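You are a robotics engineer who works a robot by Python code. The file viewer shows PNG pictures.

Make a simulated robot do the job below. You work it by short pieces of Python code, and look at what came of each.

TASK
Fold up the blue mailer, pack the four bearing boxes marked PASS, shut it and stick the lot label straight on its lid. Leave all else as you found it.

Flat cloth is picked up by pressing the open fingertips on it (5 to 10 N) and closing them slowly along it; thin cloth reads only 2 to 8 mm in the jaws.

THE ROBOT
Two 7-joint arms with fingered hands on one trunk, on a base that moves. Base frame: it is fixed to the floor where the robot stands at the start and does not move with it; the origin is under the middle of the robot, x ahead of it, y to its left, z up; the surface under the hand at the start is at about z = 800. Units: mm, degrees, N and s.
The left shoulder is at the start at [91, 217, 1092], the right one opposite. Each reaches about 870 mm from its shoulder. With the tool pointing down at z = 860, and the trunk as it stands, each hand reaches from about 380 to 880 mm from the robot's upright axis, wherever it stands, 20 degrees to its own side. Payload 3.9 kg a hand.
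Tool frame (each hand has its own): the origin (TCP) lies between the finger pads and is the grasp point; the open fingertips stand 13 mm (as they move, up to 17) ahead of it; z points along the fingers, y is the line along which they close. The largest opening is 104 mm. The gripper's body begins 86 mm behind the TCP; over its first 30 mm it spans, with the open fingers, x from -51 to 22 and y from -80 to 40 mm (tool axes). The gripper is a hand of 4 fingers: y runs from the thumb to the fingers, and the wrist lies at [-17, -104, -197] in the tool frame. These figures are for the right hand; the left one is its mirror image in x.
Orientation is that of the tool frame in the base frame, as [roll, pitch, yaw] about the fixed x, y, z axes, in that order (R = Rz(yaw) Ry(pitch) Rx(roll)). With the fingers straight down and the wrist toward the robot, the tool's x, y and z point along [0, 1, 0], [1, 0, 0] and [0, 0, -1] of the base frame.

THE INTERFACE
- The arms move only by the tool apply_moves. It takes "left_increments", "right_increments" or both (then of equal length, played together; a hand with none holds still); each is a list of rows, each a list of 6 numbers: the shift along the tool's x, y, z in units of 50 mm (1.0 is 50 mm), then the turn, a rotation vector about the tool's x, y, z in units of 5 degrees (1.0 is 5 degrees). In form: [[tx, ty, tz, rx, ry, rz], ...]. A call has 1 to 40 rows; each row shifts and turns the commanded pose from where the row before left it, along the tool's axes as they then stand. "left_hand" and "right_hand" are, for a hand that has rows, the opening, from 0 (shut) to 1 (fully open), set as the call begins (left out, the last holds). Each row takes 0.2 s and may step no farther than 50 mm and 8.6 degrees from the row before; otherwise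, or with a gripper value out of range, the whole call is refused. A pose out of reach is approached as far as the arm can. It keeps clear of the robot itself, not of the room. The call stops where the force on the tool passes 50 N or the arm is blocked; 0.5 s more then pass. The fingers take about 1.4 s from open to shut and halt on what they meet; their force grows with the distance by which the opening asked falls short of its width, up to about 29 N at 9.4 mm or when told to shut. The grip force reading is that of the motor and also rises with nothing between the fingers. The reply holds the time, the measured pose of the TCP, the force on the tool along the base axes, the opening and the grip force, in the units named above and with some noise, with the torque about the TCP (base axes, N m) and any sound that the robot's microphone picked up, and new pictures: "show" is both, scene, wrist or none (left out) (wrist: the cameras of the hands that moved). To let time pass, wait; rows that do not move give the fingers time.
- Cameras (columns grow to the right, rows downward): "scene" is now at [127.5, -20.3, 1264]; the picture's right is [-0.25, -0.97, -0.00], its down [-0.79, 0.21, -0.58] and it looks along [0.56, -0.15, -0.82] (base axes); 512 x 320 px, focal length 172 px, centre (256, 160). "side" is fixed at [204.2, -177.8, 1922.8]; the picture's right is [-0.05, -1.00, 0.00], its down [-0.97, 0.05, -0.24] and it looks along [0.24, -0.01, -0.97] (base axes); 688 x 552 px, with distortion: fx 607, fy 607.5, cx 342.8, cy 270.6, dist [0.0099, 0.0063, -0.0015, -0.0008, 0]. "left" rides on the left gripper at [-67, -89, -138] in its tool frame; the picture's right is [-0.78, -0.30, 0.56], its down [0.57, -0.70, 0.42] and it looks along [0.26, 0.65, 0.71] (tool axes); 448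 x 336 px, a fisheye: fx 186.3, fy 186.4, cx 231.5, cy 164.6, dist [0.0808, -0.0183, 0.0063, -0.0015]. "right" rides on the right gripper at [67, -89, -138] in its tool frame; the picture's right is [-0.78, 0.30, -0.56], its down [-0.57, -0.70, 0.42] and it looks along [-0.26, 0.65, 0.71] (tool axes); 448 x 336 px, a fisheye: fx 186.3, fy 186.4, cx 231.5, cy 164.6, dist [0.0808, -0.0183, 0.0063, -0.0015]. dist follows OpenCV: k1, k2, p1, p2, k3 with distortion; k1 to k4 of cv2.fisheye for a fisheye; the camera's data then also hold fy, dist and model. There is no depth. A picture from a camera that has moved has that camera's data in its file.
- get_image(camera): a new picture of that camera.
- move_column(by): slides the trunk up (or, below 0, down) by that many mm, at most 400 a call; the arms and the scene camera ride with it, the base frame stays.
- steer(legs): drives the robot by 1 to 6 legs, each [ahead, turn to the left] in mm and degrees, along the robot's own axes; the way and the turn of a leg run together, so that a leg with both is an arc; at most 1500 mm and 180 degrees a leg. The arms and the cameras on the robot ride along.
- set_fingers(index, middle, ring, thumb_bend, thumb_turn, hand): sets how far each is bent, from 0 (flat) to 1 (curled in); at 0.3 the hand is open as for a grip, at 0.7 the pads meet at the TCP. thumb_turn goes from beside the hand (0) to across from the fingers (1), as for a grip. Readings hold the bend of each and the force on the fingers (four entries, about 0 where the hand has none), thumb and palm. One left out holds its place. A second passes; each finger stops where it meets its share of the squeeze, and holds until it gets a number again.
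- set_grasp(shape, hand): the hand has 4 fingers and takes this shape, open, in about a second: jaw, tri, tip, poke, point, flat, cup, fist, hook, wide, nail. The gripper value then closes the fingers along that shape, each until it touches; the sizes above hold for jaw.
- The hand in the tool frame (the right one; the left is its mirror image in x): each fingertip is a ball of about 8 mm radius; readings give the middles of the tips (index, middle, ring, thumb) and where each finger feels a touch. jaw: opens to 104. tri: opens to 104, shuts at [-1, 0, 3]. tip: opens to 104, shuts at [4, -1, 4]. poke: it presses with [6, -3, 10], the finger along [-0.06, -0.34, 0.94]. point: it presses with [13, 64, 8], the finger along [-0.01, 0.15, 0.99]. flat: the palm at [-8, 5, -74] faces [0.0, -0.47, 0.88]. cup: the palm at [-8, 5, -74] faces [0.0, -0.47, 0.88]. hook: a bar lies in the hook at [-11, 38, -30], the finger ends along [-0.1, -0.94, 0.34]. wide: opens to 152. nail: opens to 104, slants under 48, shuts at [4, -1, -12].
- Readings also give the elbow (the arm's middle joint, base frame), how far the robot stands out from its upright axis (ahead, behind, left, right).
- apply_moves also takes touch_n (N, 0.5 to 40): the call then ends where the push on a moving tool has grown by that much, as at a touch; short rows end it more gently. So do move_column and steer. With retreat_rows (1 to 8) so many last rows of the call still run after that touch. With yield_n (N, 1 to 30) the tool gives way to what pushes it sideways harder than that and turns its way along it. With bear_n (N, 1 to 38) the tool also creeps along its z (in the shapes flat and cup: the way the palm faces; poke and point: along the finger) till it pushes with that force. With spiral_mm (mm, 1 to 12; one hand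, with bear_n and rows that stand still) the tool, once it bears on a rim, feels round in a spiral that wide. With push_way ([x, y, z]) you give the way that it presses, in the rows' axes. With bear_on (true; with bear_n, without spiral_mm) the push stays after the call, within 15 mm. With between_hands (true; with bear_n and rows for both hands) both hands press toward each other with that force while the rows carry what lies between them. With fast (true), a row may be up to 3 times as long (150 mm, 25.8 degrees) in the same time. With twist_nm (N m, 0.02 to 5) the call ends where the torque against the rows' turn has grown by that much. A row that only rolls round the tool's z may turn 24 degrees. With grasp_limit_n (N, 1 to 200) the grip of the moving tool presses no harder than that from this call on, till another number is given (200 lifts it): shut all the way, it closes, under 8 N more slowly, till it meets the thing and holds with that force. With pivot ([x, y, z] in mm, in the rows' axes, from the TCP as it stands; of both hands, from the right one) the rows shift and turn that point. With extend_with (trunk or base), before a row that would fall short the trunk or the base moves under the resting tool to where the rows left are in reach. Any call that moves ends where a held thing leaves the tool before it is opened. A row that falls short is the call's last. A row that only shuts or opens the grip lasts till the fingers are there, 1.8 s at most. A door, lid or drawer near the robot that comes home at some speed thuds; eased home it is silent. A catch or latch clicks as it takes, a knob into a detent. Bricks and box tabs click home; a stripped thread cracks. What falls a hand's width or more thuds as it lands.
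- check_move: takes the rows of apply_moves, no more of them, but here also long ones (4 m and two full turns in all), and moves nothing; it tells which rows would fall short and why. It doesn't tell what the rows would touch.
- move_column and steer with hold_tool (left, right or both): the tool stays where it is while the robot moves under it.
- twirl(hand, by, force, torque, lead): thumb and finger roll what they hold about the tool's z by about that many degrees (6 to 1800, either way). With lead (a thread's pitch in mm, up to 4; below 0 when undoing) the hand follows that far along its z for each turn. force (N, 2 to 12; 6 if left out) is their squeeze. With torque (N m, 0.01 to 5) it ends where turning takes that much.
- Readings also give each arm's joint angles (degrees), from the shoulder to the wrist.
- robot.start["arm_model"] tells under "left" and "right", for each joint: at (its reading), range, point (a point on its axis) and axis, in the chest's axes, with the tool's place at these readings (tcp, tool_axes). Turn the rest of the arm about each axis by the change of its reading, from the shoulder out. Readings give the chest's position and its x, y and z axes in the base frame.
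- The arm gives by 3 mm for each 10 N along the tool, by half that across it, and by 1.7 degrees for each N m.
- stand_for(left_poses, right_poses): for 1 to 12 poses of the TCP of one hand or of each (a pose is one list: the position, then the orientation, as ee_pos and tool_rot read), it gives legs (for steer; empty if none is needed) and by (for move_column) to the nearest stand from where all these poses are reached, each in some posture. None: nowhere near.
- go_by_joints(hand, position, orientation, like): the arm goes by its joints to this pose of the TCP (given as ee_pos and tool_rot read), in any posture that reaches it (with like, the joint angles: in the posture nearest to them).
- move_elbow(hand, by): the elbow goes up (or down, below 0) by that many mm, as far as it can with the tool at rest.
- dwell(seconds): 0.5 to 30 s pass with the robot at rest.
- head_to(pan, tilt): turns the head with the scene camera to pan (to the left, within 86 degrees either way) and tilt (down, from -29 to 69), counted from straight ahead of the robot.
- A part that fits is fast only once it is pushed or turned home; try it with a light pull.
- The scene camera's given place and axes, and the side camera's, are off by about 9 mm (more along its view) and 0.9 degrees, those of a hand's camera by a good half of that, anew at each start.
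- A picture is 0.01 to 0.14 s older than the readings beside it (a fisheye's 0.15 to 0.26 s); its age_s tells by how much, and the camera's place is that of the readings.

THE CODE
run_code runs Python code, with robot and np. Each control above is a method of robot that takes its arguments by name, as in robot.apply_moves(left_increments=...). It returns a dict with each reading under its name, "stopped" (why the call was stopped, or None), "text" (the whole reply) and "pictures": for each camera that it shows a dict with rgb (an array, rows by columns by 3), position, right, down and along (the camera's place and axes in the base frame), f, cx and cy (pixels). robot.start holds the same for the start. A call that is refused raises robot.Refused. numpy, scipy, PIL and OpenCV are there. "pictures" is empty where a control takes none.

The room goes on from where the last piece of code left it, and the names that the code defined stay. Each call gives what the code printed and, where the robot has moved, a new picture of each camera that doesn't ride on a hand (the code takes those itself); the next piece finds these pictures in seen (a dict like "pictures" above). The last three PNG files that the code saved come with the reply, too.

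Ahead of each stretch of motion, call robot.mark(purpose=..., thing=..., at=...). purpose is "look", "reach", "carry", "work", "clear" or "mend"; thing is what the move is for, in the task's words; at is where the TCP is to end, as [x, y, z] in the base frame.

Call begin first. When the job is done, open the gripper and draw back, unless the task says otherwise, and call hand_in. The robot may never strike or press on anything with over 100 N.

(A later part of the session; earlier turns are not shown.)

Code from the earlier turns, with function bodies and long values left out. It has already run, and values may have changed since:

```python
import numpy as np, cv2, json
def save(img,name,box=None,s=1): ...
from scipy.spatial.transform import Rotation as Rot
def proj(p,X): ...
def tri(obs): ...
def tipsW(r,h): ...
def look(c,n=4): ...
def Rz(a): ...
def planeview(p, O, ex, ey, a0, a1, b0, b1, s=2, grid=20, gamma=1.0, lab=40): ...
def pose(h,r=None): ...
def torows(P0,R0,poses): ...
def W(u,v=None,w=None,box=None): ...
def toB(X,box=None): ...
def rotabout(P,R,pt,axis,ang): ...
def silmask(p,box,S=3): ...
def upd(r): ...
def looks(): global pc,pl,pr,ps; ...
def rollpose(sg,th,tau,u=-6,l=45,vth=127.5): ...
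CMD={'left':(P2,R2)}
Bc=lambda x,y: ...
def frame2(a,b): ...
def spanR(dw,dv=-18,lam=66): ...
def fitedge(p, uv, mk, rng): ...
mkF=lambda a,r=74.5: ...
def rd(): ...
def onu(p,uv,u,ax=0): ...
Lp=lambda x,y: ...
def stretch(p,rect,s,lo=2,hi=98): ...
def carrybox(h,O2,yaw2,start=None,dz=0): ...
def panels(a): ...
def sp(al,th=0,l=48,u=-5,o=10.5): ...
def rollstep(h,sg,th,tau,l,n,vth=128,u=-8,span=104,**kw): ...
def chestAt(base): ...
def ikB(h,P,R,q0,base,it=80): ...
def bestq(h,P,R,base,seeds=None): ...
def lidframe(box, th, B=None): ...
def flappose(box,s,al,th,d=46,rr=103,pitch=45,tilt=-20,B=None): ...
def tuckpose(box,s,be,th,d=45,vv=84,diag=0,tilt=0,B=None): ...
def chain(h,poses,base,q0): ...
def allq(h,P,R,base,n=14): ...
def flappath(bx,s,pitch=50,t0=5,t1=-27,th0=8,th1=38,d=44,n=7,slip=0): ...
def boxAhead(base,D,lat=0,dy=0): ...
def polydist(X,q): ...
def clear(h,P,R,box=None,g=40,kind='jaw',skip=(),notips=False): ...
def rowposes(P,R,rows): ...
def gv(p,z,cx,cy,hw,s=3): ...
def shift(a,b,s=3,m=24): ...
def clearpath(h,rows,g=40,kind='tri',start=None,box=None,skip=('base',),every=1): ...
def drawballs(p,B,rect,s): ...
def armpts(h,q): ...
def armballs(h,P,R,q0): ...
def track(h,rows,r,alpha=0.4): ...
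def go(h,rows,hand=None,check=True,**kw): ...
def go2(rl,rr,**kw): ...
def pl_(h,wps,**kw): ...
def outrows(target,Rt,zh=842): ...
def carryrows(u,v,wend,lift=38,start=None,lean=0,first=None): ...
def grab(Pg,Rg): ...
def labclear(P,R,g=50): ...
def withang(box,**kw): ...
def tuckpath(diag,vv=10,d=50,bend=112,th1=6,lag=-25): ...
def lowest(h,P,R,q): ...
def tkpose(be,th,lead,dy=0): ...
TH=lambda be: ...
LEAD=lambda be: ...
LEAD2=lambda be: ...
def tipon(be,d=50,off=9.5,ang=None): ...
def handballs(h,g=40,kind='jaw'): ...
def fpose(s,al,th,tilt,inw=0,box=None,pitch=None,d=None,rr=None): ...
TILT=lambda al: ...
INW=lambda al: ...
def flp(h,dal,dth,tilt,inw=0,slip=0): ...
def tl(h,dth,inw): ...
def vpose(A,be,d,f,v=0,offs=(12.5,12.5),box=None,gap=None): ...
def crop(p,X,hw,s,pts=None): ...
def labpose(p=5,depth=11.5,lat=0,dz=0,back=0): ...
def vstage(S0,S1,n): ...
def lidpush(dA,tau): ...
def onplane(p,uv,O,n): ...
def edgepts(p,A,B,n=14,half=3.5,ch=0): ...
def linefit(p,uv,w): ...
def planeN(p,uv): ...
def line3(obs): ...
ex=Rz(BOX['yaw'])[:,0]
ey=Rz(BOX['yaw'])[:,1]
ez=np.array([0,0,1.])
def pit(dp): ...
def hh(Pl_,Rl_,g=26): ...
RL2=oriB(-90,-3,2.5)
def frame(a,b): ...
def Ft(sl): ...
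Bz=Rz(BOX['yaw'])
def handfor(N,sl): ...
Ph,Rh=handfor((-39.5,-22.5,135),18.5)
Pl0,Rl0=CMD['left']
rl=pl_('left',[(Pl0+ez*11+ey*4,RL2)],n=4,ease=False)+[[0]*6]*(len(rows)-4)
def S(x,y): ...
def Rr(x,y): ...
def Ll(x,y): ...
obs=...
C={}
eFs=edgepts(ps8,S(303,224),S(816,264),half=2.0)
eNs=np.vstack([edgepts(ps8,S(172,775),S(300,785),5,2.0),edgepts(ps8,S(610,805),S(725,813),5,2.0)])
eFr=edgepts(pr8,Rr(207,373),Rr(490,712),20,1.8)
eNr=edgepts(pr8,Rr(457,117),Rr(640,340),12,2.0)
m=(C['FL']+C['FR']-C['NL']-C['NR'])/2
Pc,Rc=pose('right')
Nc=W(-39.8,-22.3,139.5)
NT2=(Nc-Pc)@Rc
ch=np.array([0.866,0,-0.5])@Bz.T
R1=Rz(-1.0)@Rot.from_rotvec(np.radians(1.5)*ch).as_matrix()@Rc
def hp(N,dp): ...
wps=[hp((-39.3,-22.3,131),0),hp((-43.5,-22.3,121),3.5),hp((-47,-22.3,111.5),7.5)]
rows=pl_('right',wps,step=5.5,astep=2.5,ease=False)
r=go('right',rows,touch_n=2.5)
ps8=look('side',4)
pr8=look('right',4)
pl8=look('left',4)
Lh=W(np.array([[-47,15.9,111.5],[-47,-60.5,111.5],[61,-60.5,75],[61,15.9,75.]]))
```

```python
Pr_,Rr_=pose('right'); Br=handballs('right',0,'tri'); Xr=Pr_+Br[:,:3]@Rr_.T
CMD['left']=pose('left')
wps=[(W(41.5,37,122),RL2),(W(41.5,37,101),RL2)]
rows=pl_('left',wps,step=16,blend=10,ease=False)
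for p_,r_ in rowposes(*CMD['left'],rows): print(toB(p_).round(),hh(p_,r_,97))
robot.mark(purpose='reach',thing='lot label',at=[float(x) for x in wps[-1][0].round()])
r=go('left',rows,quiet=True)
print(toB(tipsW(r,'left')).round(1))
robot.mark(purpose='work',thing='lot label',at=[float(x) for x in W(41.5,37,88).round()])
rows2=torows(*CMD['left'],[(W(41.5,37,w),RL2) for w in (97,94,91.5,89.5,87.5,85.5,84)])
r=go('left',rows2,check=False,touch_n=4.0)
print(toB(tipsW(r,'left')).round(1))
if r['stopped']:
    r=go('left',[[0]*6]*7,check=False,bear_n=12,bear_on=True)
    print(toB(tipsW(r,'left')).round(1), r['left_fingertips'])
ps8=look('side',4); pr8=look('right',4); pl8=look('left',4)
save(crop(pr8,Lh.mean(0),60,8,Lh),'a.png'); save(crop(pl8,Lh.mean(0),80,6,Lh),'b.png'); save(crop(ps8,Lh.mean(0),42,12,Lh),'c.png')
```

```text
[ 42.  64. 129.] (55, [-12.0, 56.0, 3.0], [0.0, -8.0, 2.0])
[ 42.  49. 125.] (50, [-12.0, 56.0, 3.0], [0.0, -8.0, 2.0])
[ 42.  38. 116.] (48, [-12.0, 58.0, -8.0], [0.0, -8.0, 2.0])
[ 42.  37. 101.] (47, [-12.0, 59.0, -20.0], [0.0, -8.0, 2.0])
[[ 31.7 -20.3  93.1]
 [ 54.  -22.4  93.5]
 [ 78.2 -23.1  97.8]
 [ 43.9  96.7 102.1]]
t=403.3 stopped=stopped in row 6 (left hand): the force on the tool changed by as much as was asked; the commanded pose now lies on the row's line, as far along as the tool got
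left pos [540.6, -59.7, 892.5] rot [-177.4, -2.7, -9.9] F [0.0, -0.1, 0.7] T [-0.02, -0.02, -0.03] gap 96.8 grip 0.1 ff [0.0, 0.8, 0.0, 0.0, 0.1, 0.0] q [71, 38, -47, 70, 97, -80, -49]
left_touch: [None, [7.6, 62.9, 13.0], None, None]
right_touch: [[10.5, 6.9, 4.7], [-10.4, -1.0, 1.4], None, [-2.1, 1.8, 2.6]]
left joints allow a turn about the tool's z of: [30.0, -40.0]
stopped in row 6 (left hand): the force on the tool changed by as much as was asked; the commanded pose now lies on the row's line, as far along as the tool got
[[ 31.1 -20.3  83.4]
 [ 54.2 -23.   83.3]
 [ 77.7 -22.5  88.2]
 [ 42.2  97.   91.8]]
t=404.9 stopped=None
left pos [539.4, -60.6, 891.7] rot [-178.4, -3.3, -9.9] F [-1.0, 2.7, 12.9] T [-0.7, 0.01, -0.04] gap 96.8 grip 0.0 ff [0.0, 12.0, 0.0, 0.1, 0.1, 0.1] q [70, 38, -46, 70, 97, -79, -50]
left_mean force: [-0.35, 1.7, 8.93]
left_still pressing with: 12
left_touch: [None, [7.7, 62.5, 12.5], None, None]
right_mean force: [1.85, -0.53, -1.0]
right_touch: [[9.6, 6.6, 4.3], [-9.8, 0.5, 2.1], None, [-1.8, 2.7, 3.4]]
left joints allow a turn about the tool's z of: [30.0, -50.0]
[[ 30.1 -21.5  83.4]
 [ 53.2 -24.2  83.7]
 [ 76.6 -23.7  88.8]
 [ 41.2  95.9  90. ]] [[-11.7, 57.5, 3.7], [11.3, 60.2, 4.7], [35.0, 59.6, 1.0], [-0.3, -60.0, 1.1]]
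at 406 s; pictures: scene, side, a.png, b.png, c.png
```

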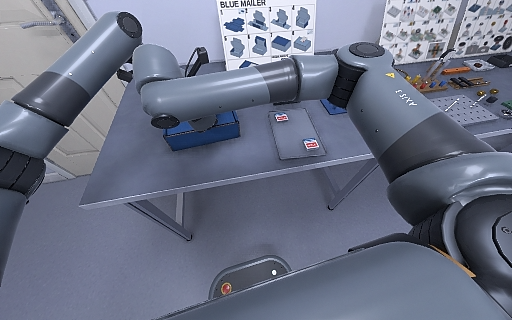

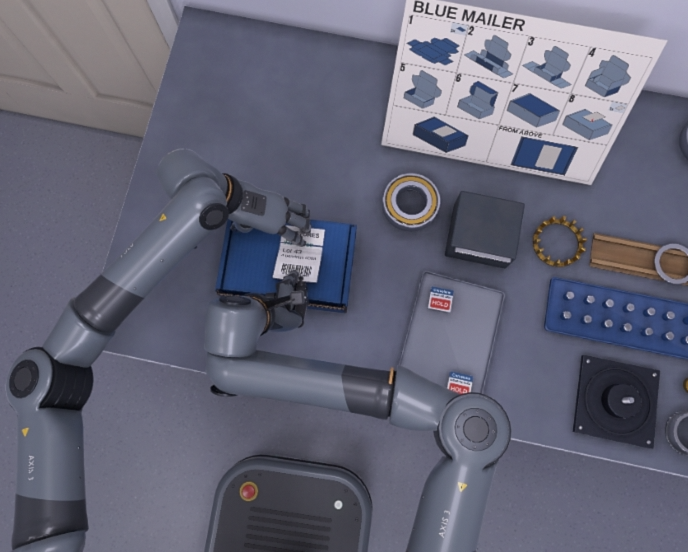

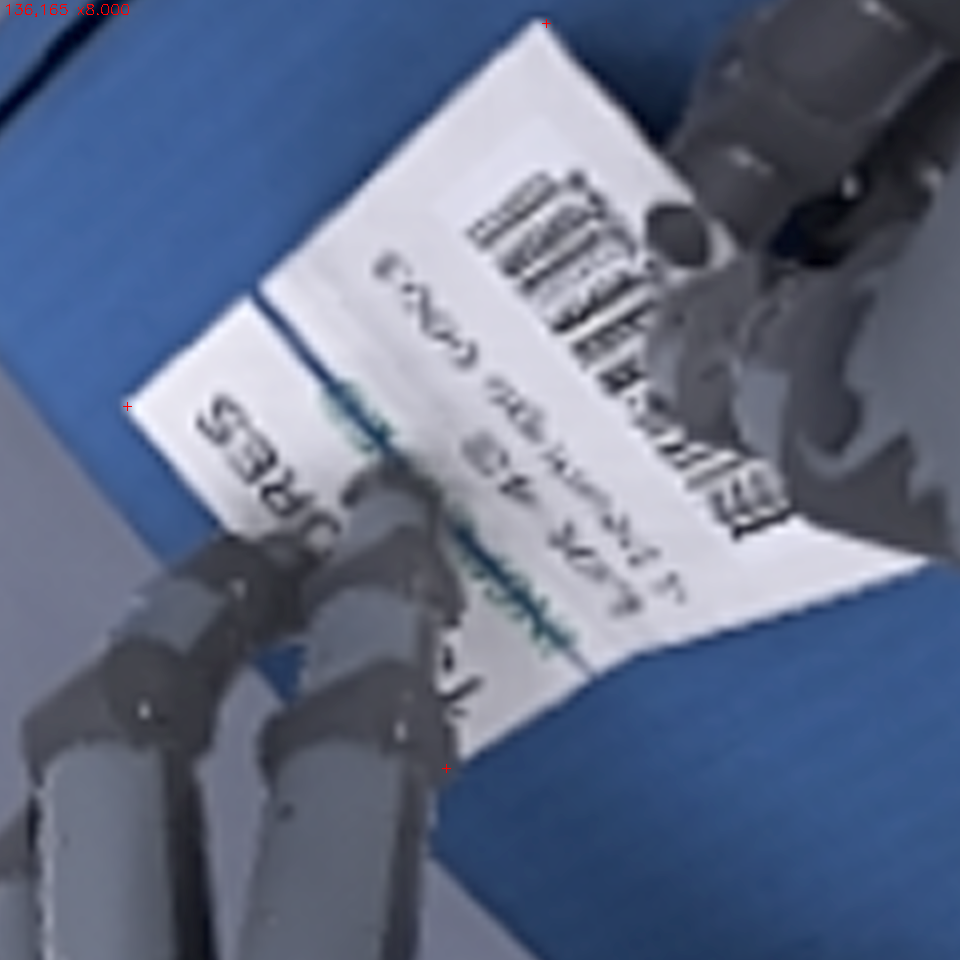

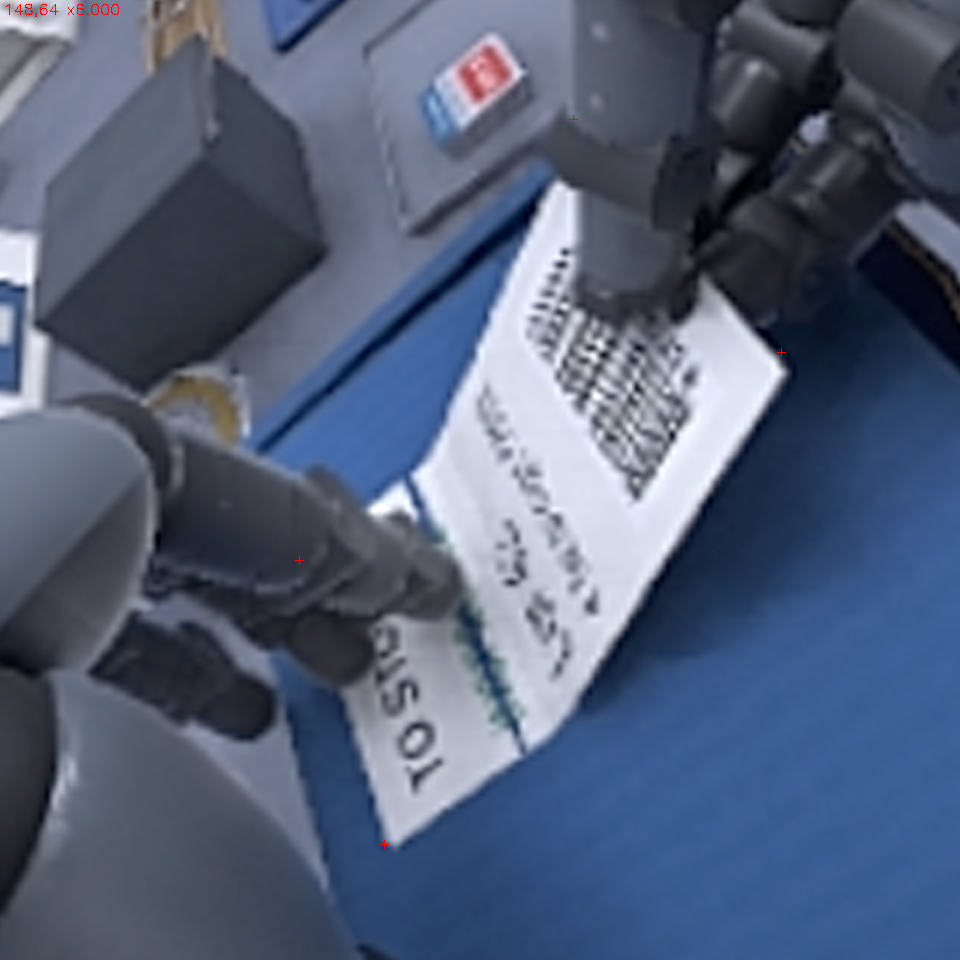

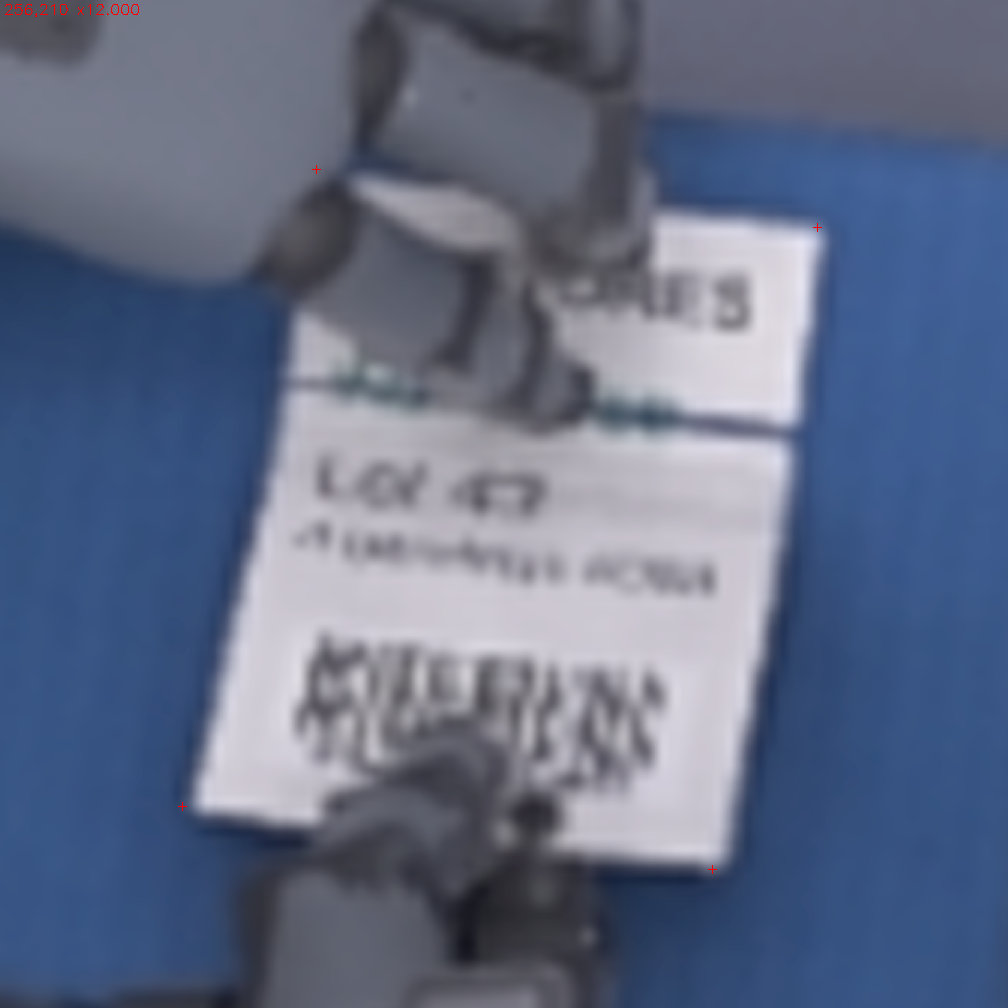

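```python
g=upd(robot.dwell(seconds=0.5)); print(g['right_mean force'],g['left_mean force'],g['left_touch'],g['left_finger forces'])
robot.mark(purpose='clear',thing='lot label',at=[float(x) for x in (CMD['right'][0]-ex*25).round()])
r=go('right',[[0]*6],0.11,check=False)
print(r['right_fingertips'], r['left_finger forces'])
ps8=look('side',4); pr8=look('right',4); pl8=look('left',4)
save(crop(pr8,Lh.mean(0),60,8,Lh),'a.png'); save(crop(pl8,Lh.mean(0),80,6,Lh),'b.png'); save(crop(ps8,Lh.mean(0),42,12,Lh),'c.png')
```

```text
[2.47, -1.36, -1.44] [-1.14, 2.23, 11.68] [None, [7.2, 63.4, 12.5], None, None] [0.0, 12.0, 0.1, 0.0, 0.1, 0.0]
t=411.1 stopped=None
right pos [447.4, -104.8, 911.6] rot [-124.3, -17.3, -89.3] F [-0.1, 0.0, -0.3] T [0.02, 0.01, 0.01] gap 13.8 grip 0.0 ff [0.9, 0.0, 0.0, 0.0, 0.1, 0.1] q [85, 34, -75, 106, 67, -99, -107]
left_mean force: [-0.78, 1.93, 11.87]
left_still pressing with: 12
left_touch: [None, [6.2, 62.8, 12.7], None, None]
right_mean force: [1.44, 0.07, -0.59]
right_touch: [[10.5, 11.2, 3.7], None, None, None]
right joints allow a turn about the tool's z of: [170.0, -130.0]
[[7.9, 17.4, 4.1], [-11.2, 13.6, 3.9], [-29.7, -7.5, -55.4], [0.0, -14.5, 3.6]] [0.0, 13.1, 0.0, 0.1, 0.0, 0.1]
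at 413 s; pictures: scene, side, a.png, b.png, c.png
```

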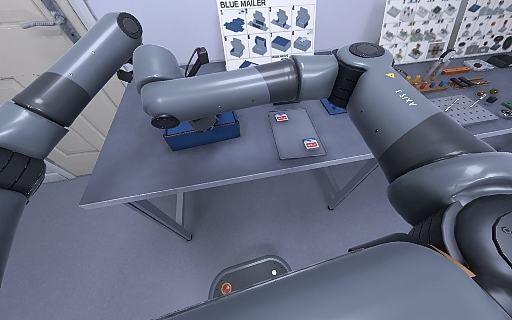

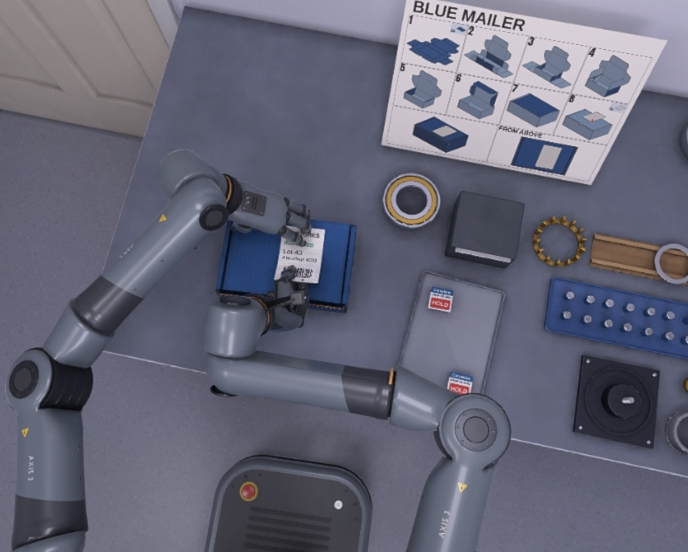

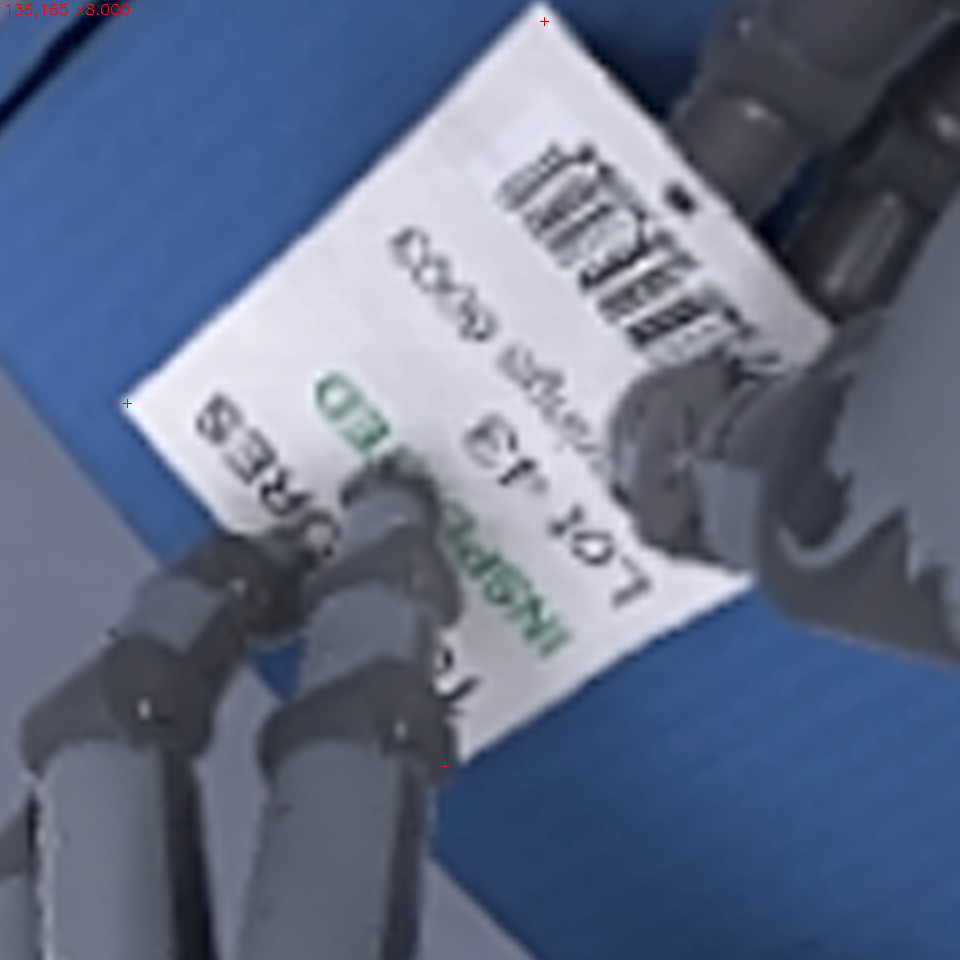

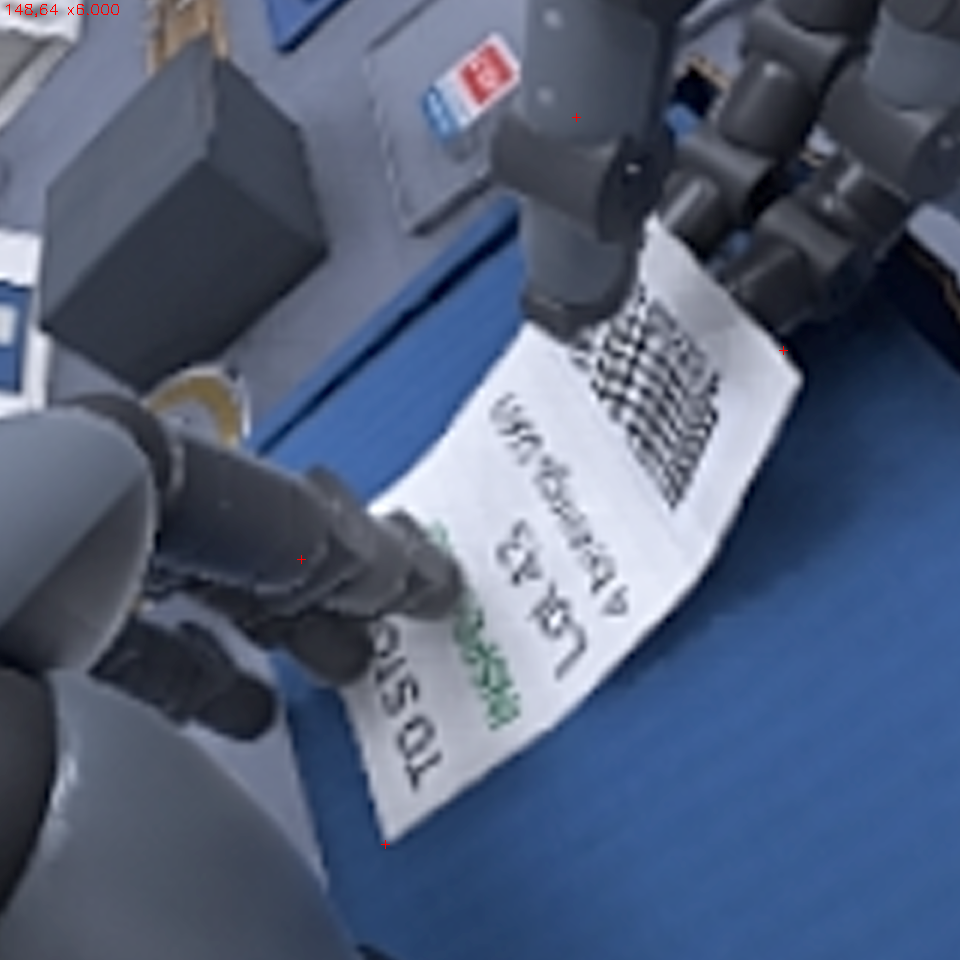

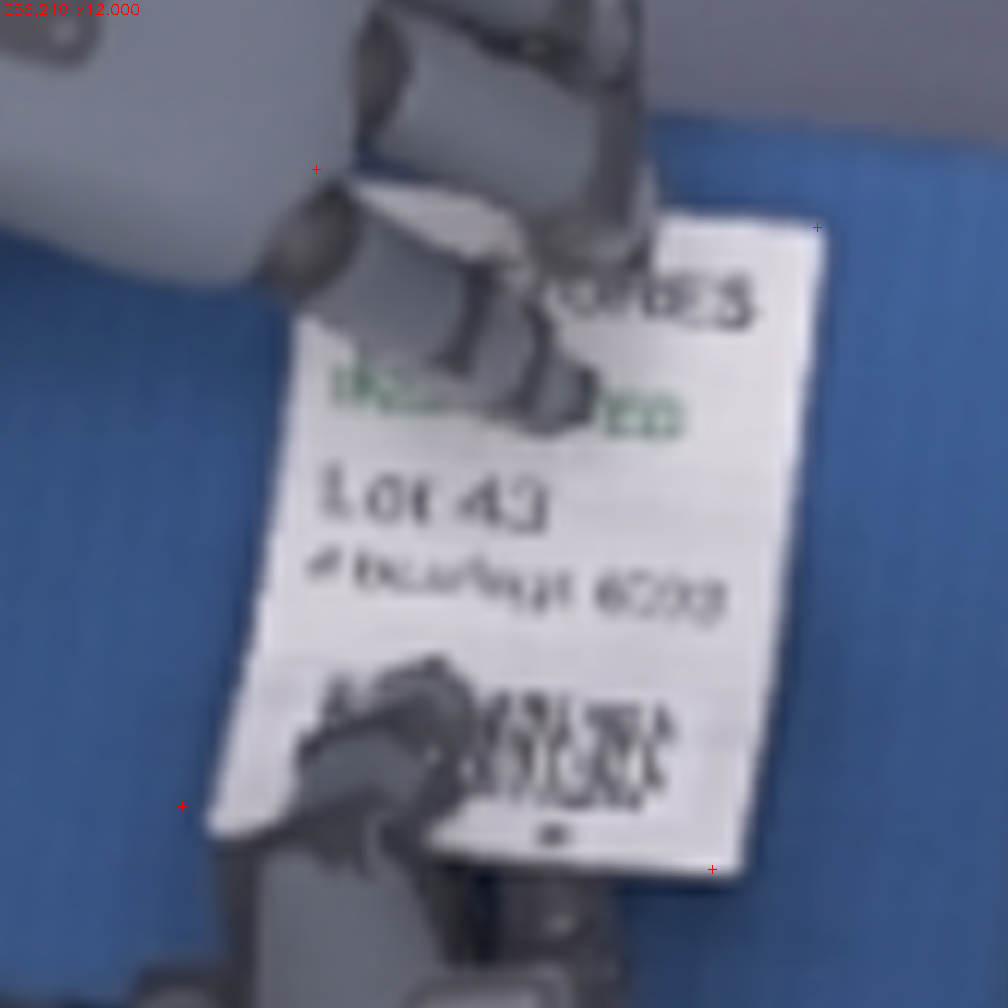

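```python
CMD['right']=pose('right'); Pc,Rc=CMD['right']
poses=[(Pc-ex*d+ey*v+ez*z,Rc) for d,v,z in ((2,1.5,0),(5,2,0),(8,2,0),(11,2,0),(14,2,0),(17,2,0))]
rows=torows(Pc,Rc,poses)
r=go('right',rows,check=False,touch_n=3.5)
print(toB(pose('right')[0]).round(1), r['left_finger forces'], r['left_wrist_force'])
ps8=look('side',4); pr8=look('right',4); pl8=look('left',4)
Lw=W(np.array([[-53.5,15.9,72.3],[-53.5,-60.5,72.3],[61,-60.5,75],[61,15.9,75.]]))
save(crop(pr8,Lw.mean(0),70,7,Lw),'a.png'); save(crop(pl8,Lw.mean(0),80,6,Lw),'b.png'); save(crop(ps8,Lw.mean(0),42,12,Lw),'c.png')
```

```text
t=415.8 stopped=stopped in row 3 (right hand): the force on the tool changed by as much as was asked; the commanded pose now lies on the row's line, as far along as the tool got
right pos [445.8, -102.1, 912.8] rot [-124.3, -17.3, -89.3] F [0.1, -0.2, -0.5] T [0.0, -0.04, -0.03] gap 14.8 grip 0.0 ff [0.5, 0.0, 0.0, 0.0, 0.1, 0.0] q [85, 33, -75, 106, 67, -99, -107]
left_still pressing with: 12
left_touch: [None, [7.3, 62.8, 12.2], None, None]
right_touch: [[11.5, 11.1, 1.9], None, None, None]
right joints allow a turn about the tool's z of: [170.0, -130.0]
stopped in row 3 (right hand): the force on the tool changed by as much as was asked; the commanded pose now lies on the row's line, as far along as the tool got
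[-43.6 -21.1 110.5] [0.0, 12.8, 0.0, 0.0, 0.0, 0.0] [0.3, 0.5, 11.6]
at 417 s; pictures: scene, side, a.png, b.png, c.png
```

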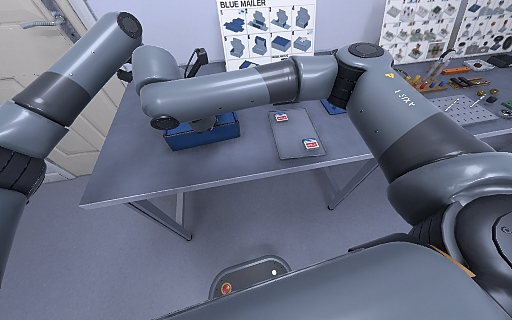

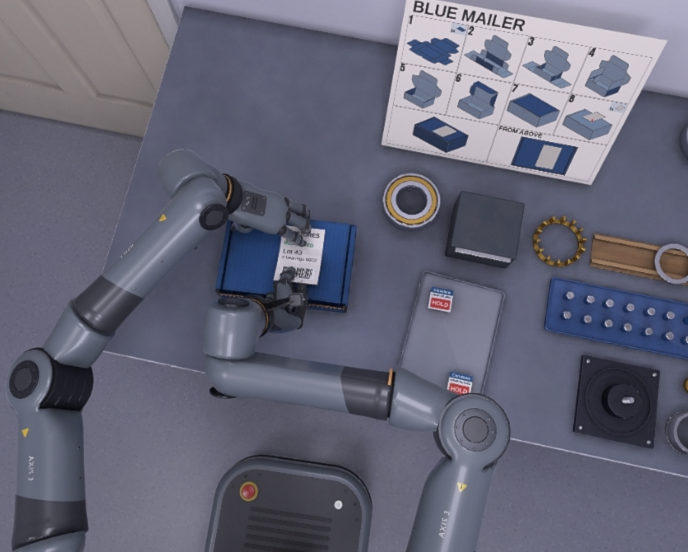

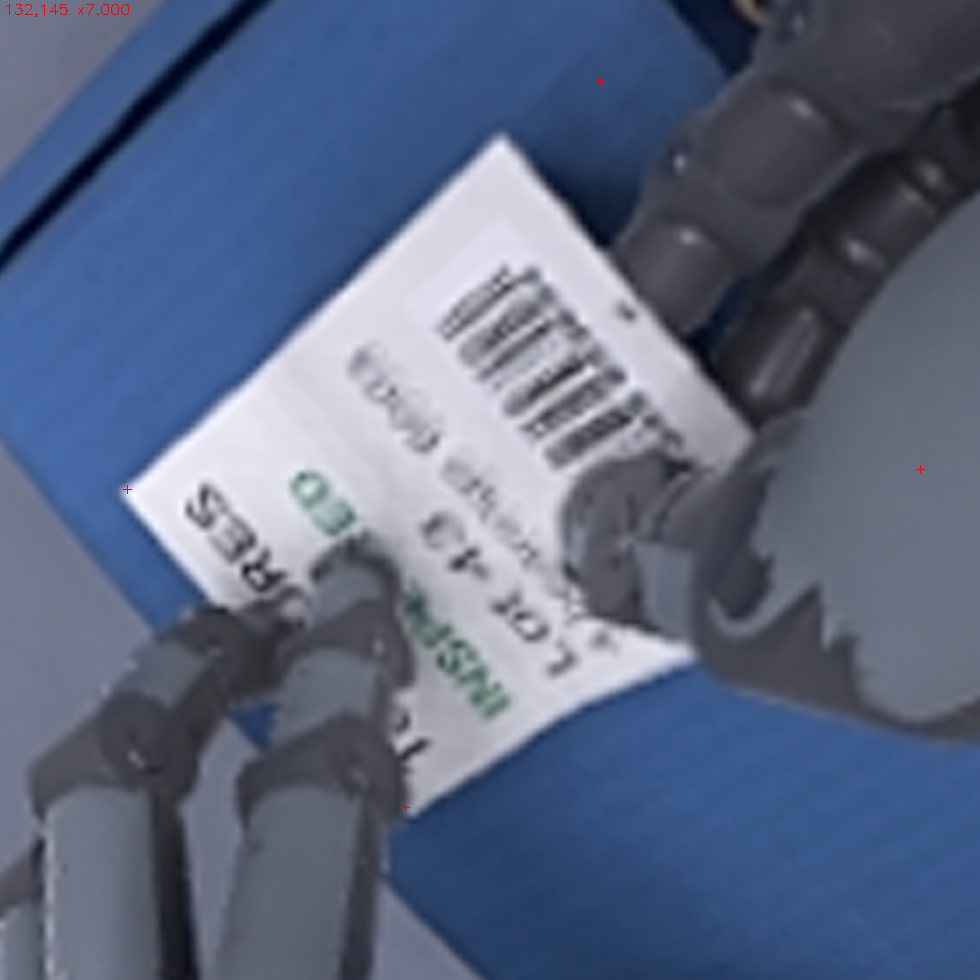

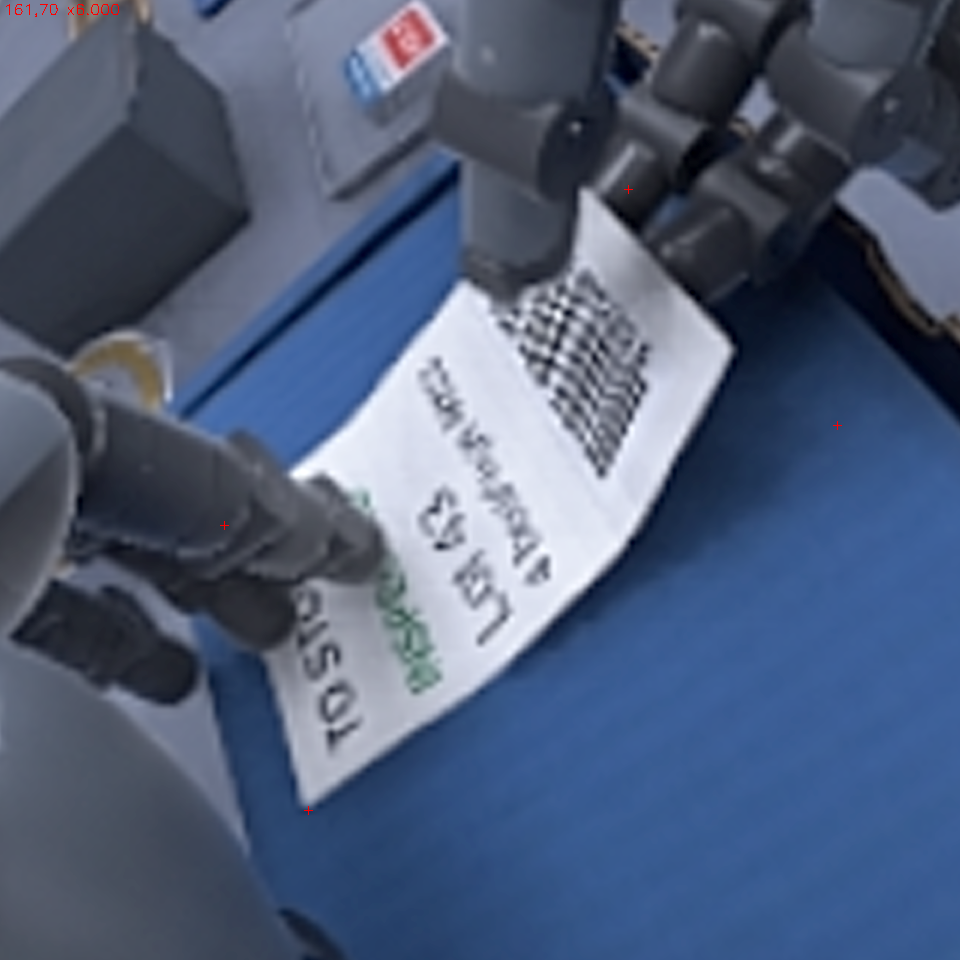

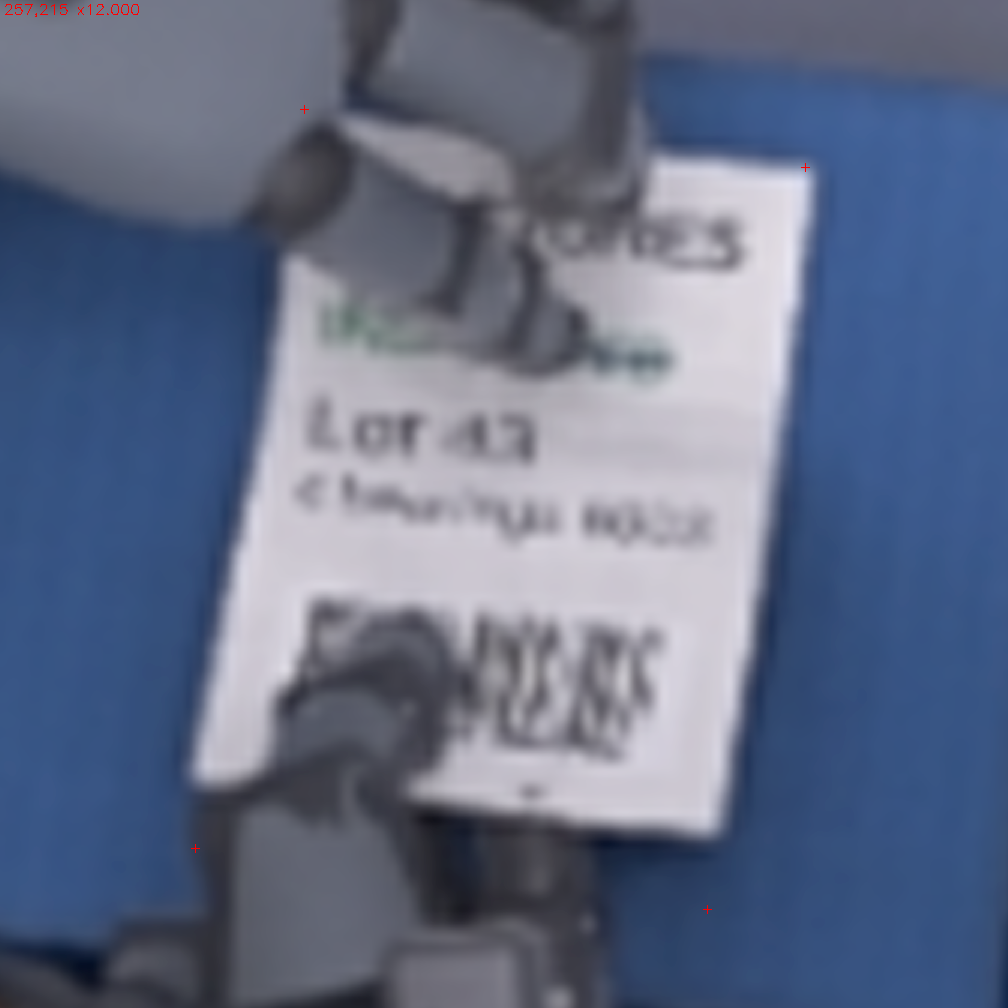

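```python
def labedges(p,w=74.8,u0=-60,u1=80,s=7):
    return planeview(p,W(0,0,w),ex,ey,u0,u1,-80,40,s=s,grid=10,lab=10)
save(np.hstack([labedges(pl8,u0=0,s=6),labedges(pr8,u0=0,s=6)]),'a.png')
def edgeB(p,A,B,w,n=12,half=2.0):
    uv=proj(p,W(np.array([[A[0],A[1],w],[B[0],B[1],w]],float))); return linefit(p,edgepts(p,uv[0],uv[1],n,half),w)
print('left edge, left cam',edgeB(pl8,(30,15.5),(60,15.5),74.7,half=3))
print('right edge, right cam',edgeB(pr8,(30,-61.5),(60,-61.5),74.7,half=3))
print('far edge, right cam',edgeB(pr8,(61,-60),(61,-40),75,half=3))
print('far edge, left cam',edgeB(pl8,(61,14),(61,-12),75,half=3))
print('right edge, side',edgeB(ps8,(28,-61.5),(60,-61.5),74.7))
```

```text
left edge, left cam (array([44.9, 14.9, 74.7]), np.float64(-0.83), np.float64(0.1))
right edge, right cam (array([ 44.6, -60.8,  74.7]), np.float64(0.85), np.float64(0.08))
far edge, right cam (array([ 62.5, -50. ,  75. ]), np.float64(0.34), np.float64(0.12))
far edge, left cam (array([61.1,  1.3, 75. ]), np.float64(-4.4), np.float64(0.22))
right edge, side (array([ 44. , -61.6,  74.7]), np.float64(-0.05), np.float64(0.15))
at 417 s; pictures: a.png
```

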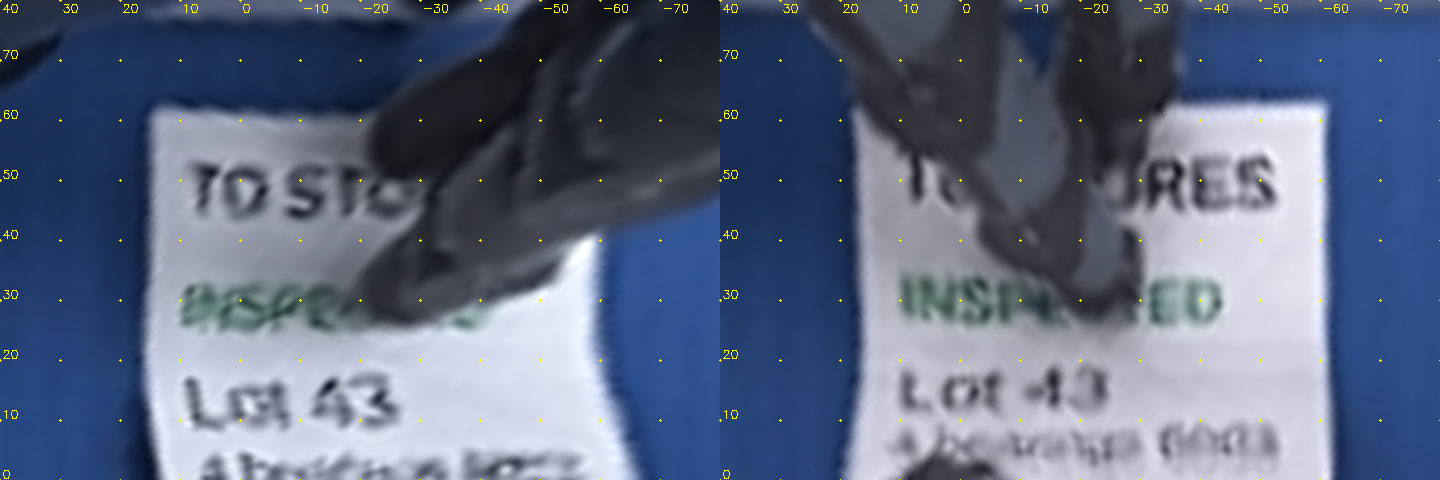

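```python
robot.mark(purpose='work',thing='lot label',at=[float(x) for x in pose('left')[0].round()])
r=go('left',[[0]*6]*4,check=False,bear_n=16,bear_on=True,quiet=True); print(r['left_wrist_force'],r['left_touch'],r['left_finger forces'],toB(tipsW(r,'left')).round(1))
Pc,Rc=pose('right'); CMD['right']=(Pc,Rc)
piv=Pc+Rc@np.array([11,11,2.5])
poses=[]
for a,d in ((4,1.5),(8,3),(11,5),(13,7),(14,9),(15,11)):
    p_,r_=rotabout(Pc,Rc,piv,ey,a); poses.append((p_-ex*d,r_))
rows=torows(Pc,Rc,poses)
Pl_,Rl_=pose('left')
for p_,r_ in poses[2::3]:
    Xr=p_+Br[:,:3]@r_.T; print(toB(p_).round(1),clear('right',p_,r_,g=14,kind='tri'),hh(Pl_,Rl_,97))
robot.mark(purpose='clear',thing='lot label',at=[float(x) for x in poses[-1][0].round()])
r=go('right',rows,touch_n=7)
print(toB(pose('right')[0]).round(1), r['left_finger forces'], r['left_wrist_force'])
ps8=look('side',4); pr8=look('right',4); pl8=look('left',4)
save(crop(pr8,Lw.mean(0),70,7,Lw),'a.png'); save(crop(pl8,Lw.mean(0),80,6,Lw),'b.png'); save(crop(ps8,Lw.mean(0),42,12,Lw),'c.png')
```

```text
[-0.7, 2.2, 15.6] [None, [7.3, 62.9, 12.1], None, None] [0.0, 15.2, 0.0, 0.0, 0.1, 0.0] [[ 29.1 -21.7  82.3]
 [ 51.7 -24.3  85. ]
 [ 75.6 -23.8  87.8]
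 [ 39.9  97.4  88.5]]
[-48.  -21.  108.6] (10.3, 'lid', [-11.0, 15.0, 3.0]) (50, [-12.0, 52.0, -53.0], [0.0, -16.0, -8.0])
[-53.6 -21.  108.4] (10.9, 'lid', [-11.0, 15.0, 3.0]) (53, [-12.0, 42.0, -63.0], [0.0, -34.0, -30.0])
t=420.4 stopped=None
right pos [437.4, -98.5, 912.6] rot [-139.5, -14.0, -85.2] F [0.4, 0.5, -0.2] T [0.02, -0.01, 0.03] gap 11.8 grip 0.1 ff [0.0, 0.1, 0.1, 0.1, 0.1, 0.0] q [89, 31, -73, 97, 84, -101, -114]
left_still pressing with: 16
left_touch: [None, [7.2, 62.9, 13.3], None, None]
right joints allow a turn about the tool's z of: [220.0, -110.0]
[-52.5 -19.  110.3] [0.1, 16.4, 0.0, 0.0, 0.0, 0.1] [-1.3, 2.8, 17.1]
at 422 s; pictures: scene, side, a.png, b.png, c.png
```

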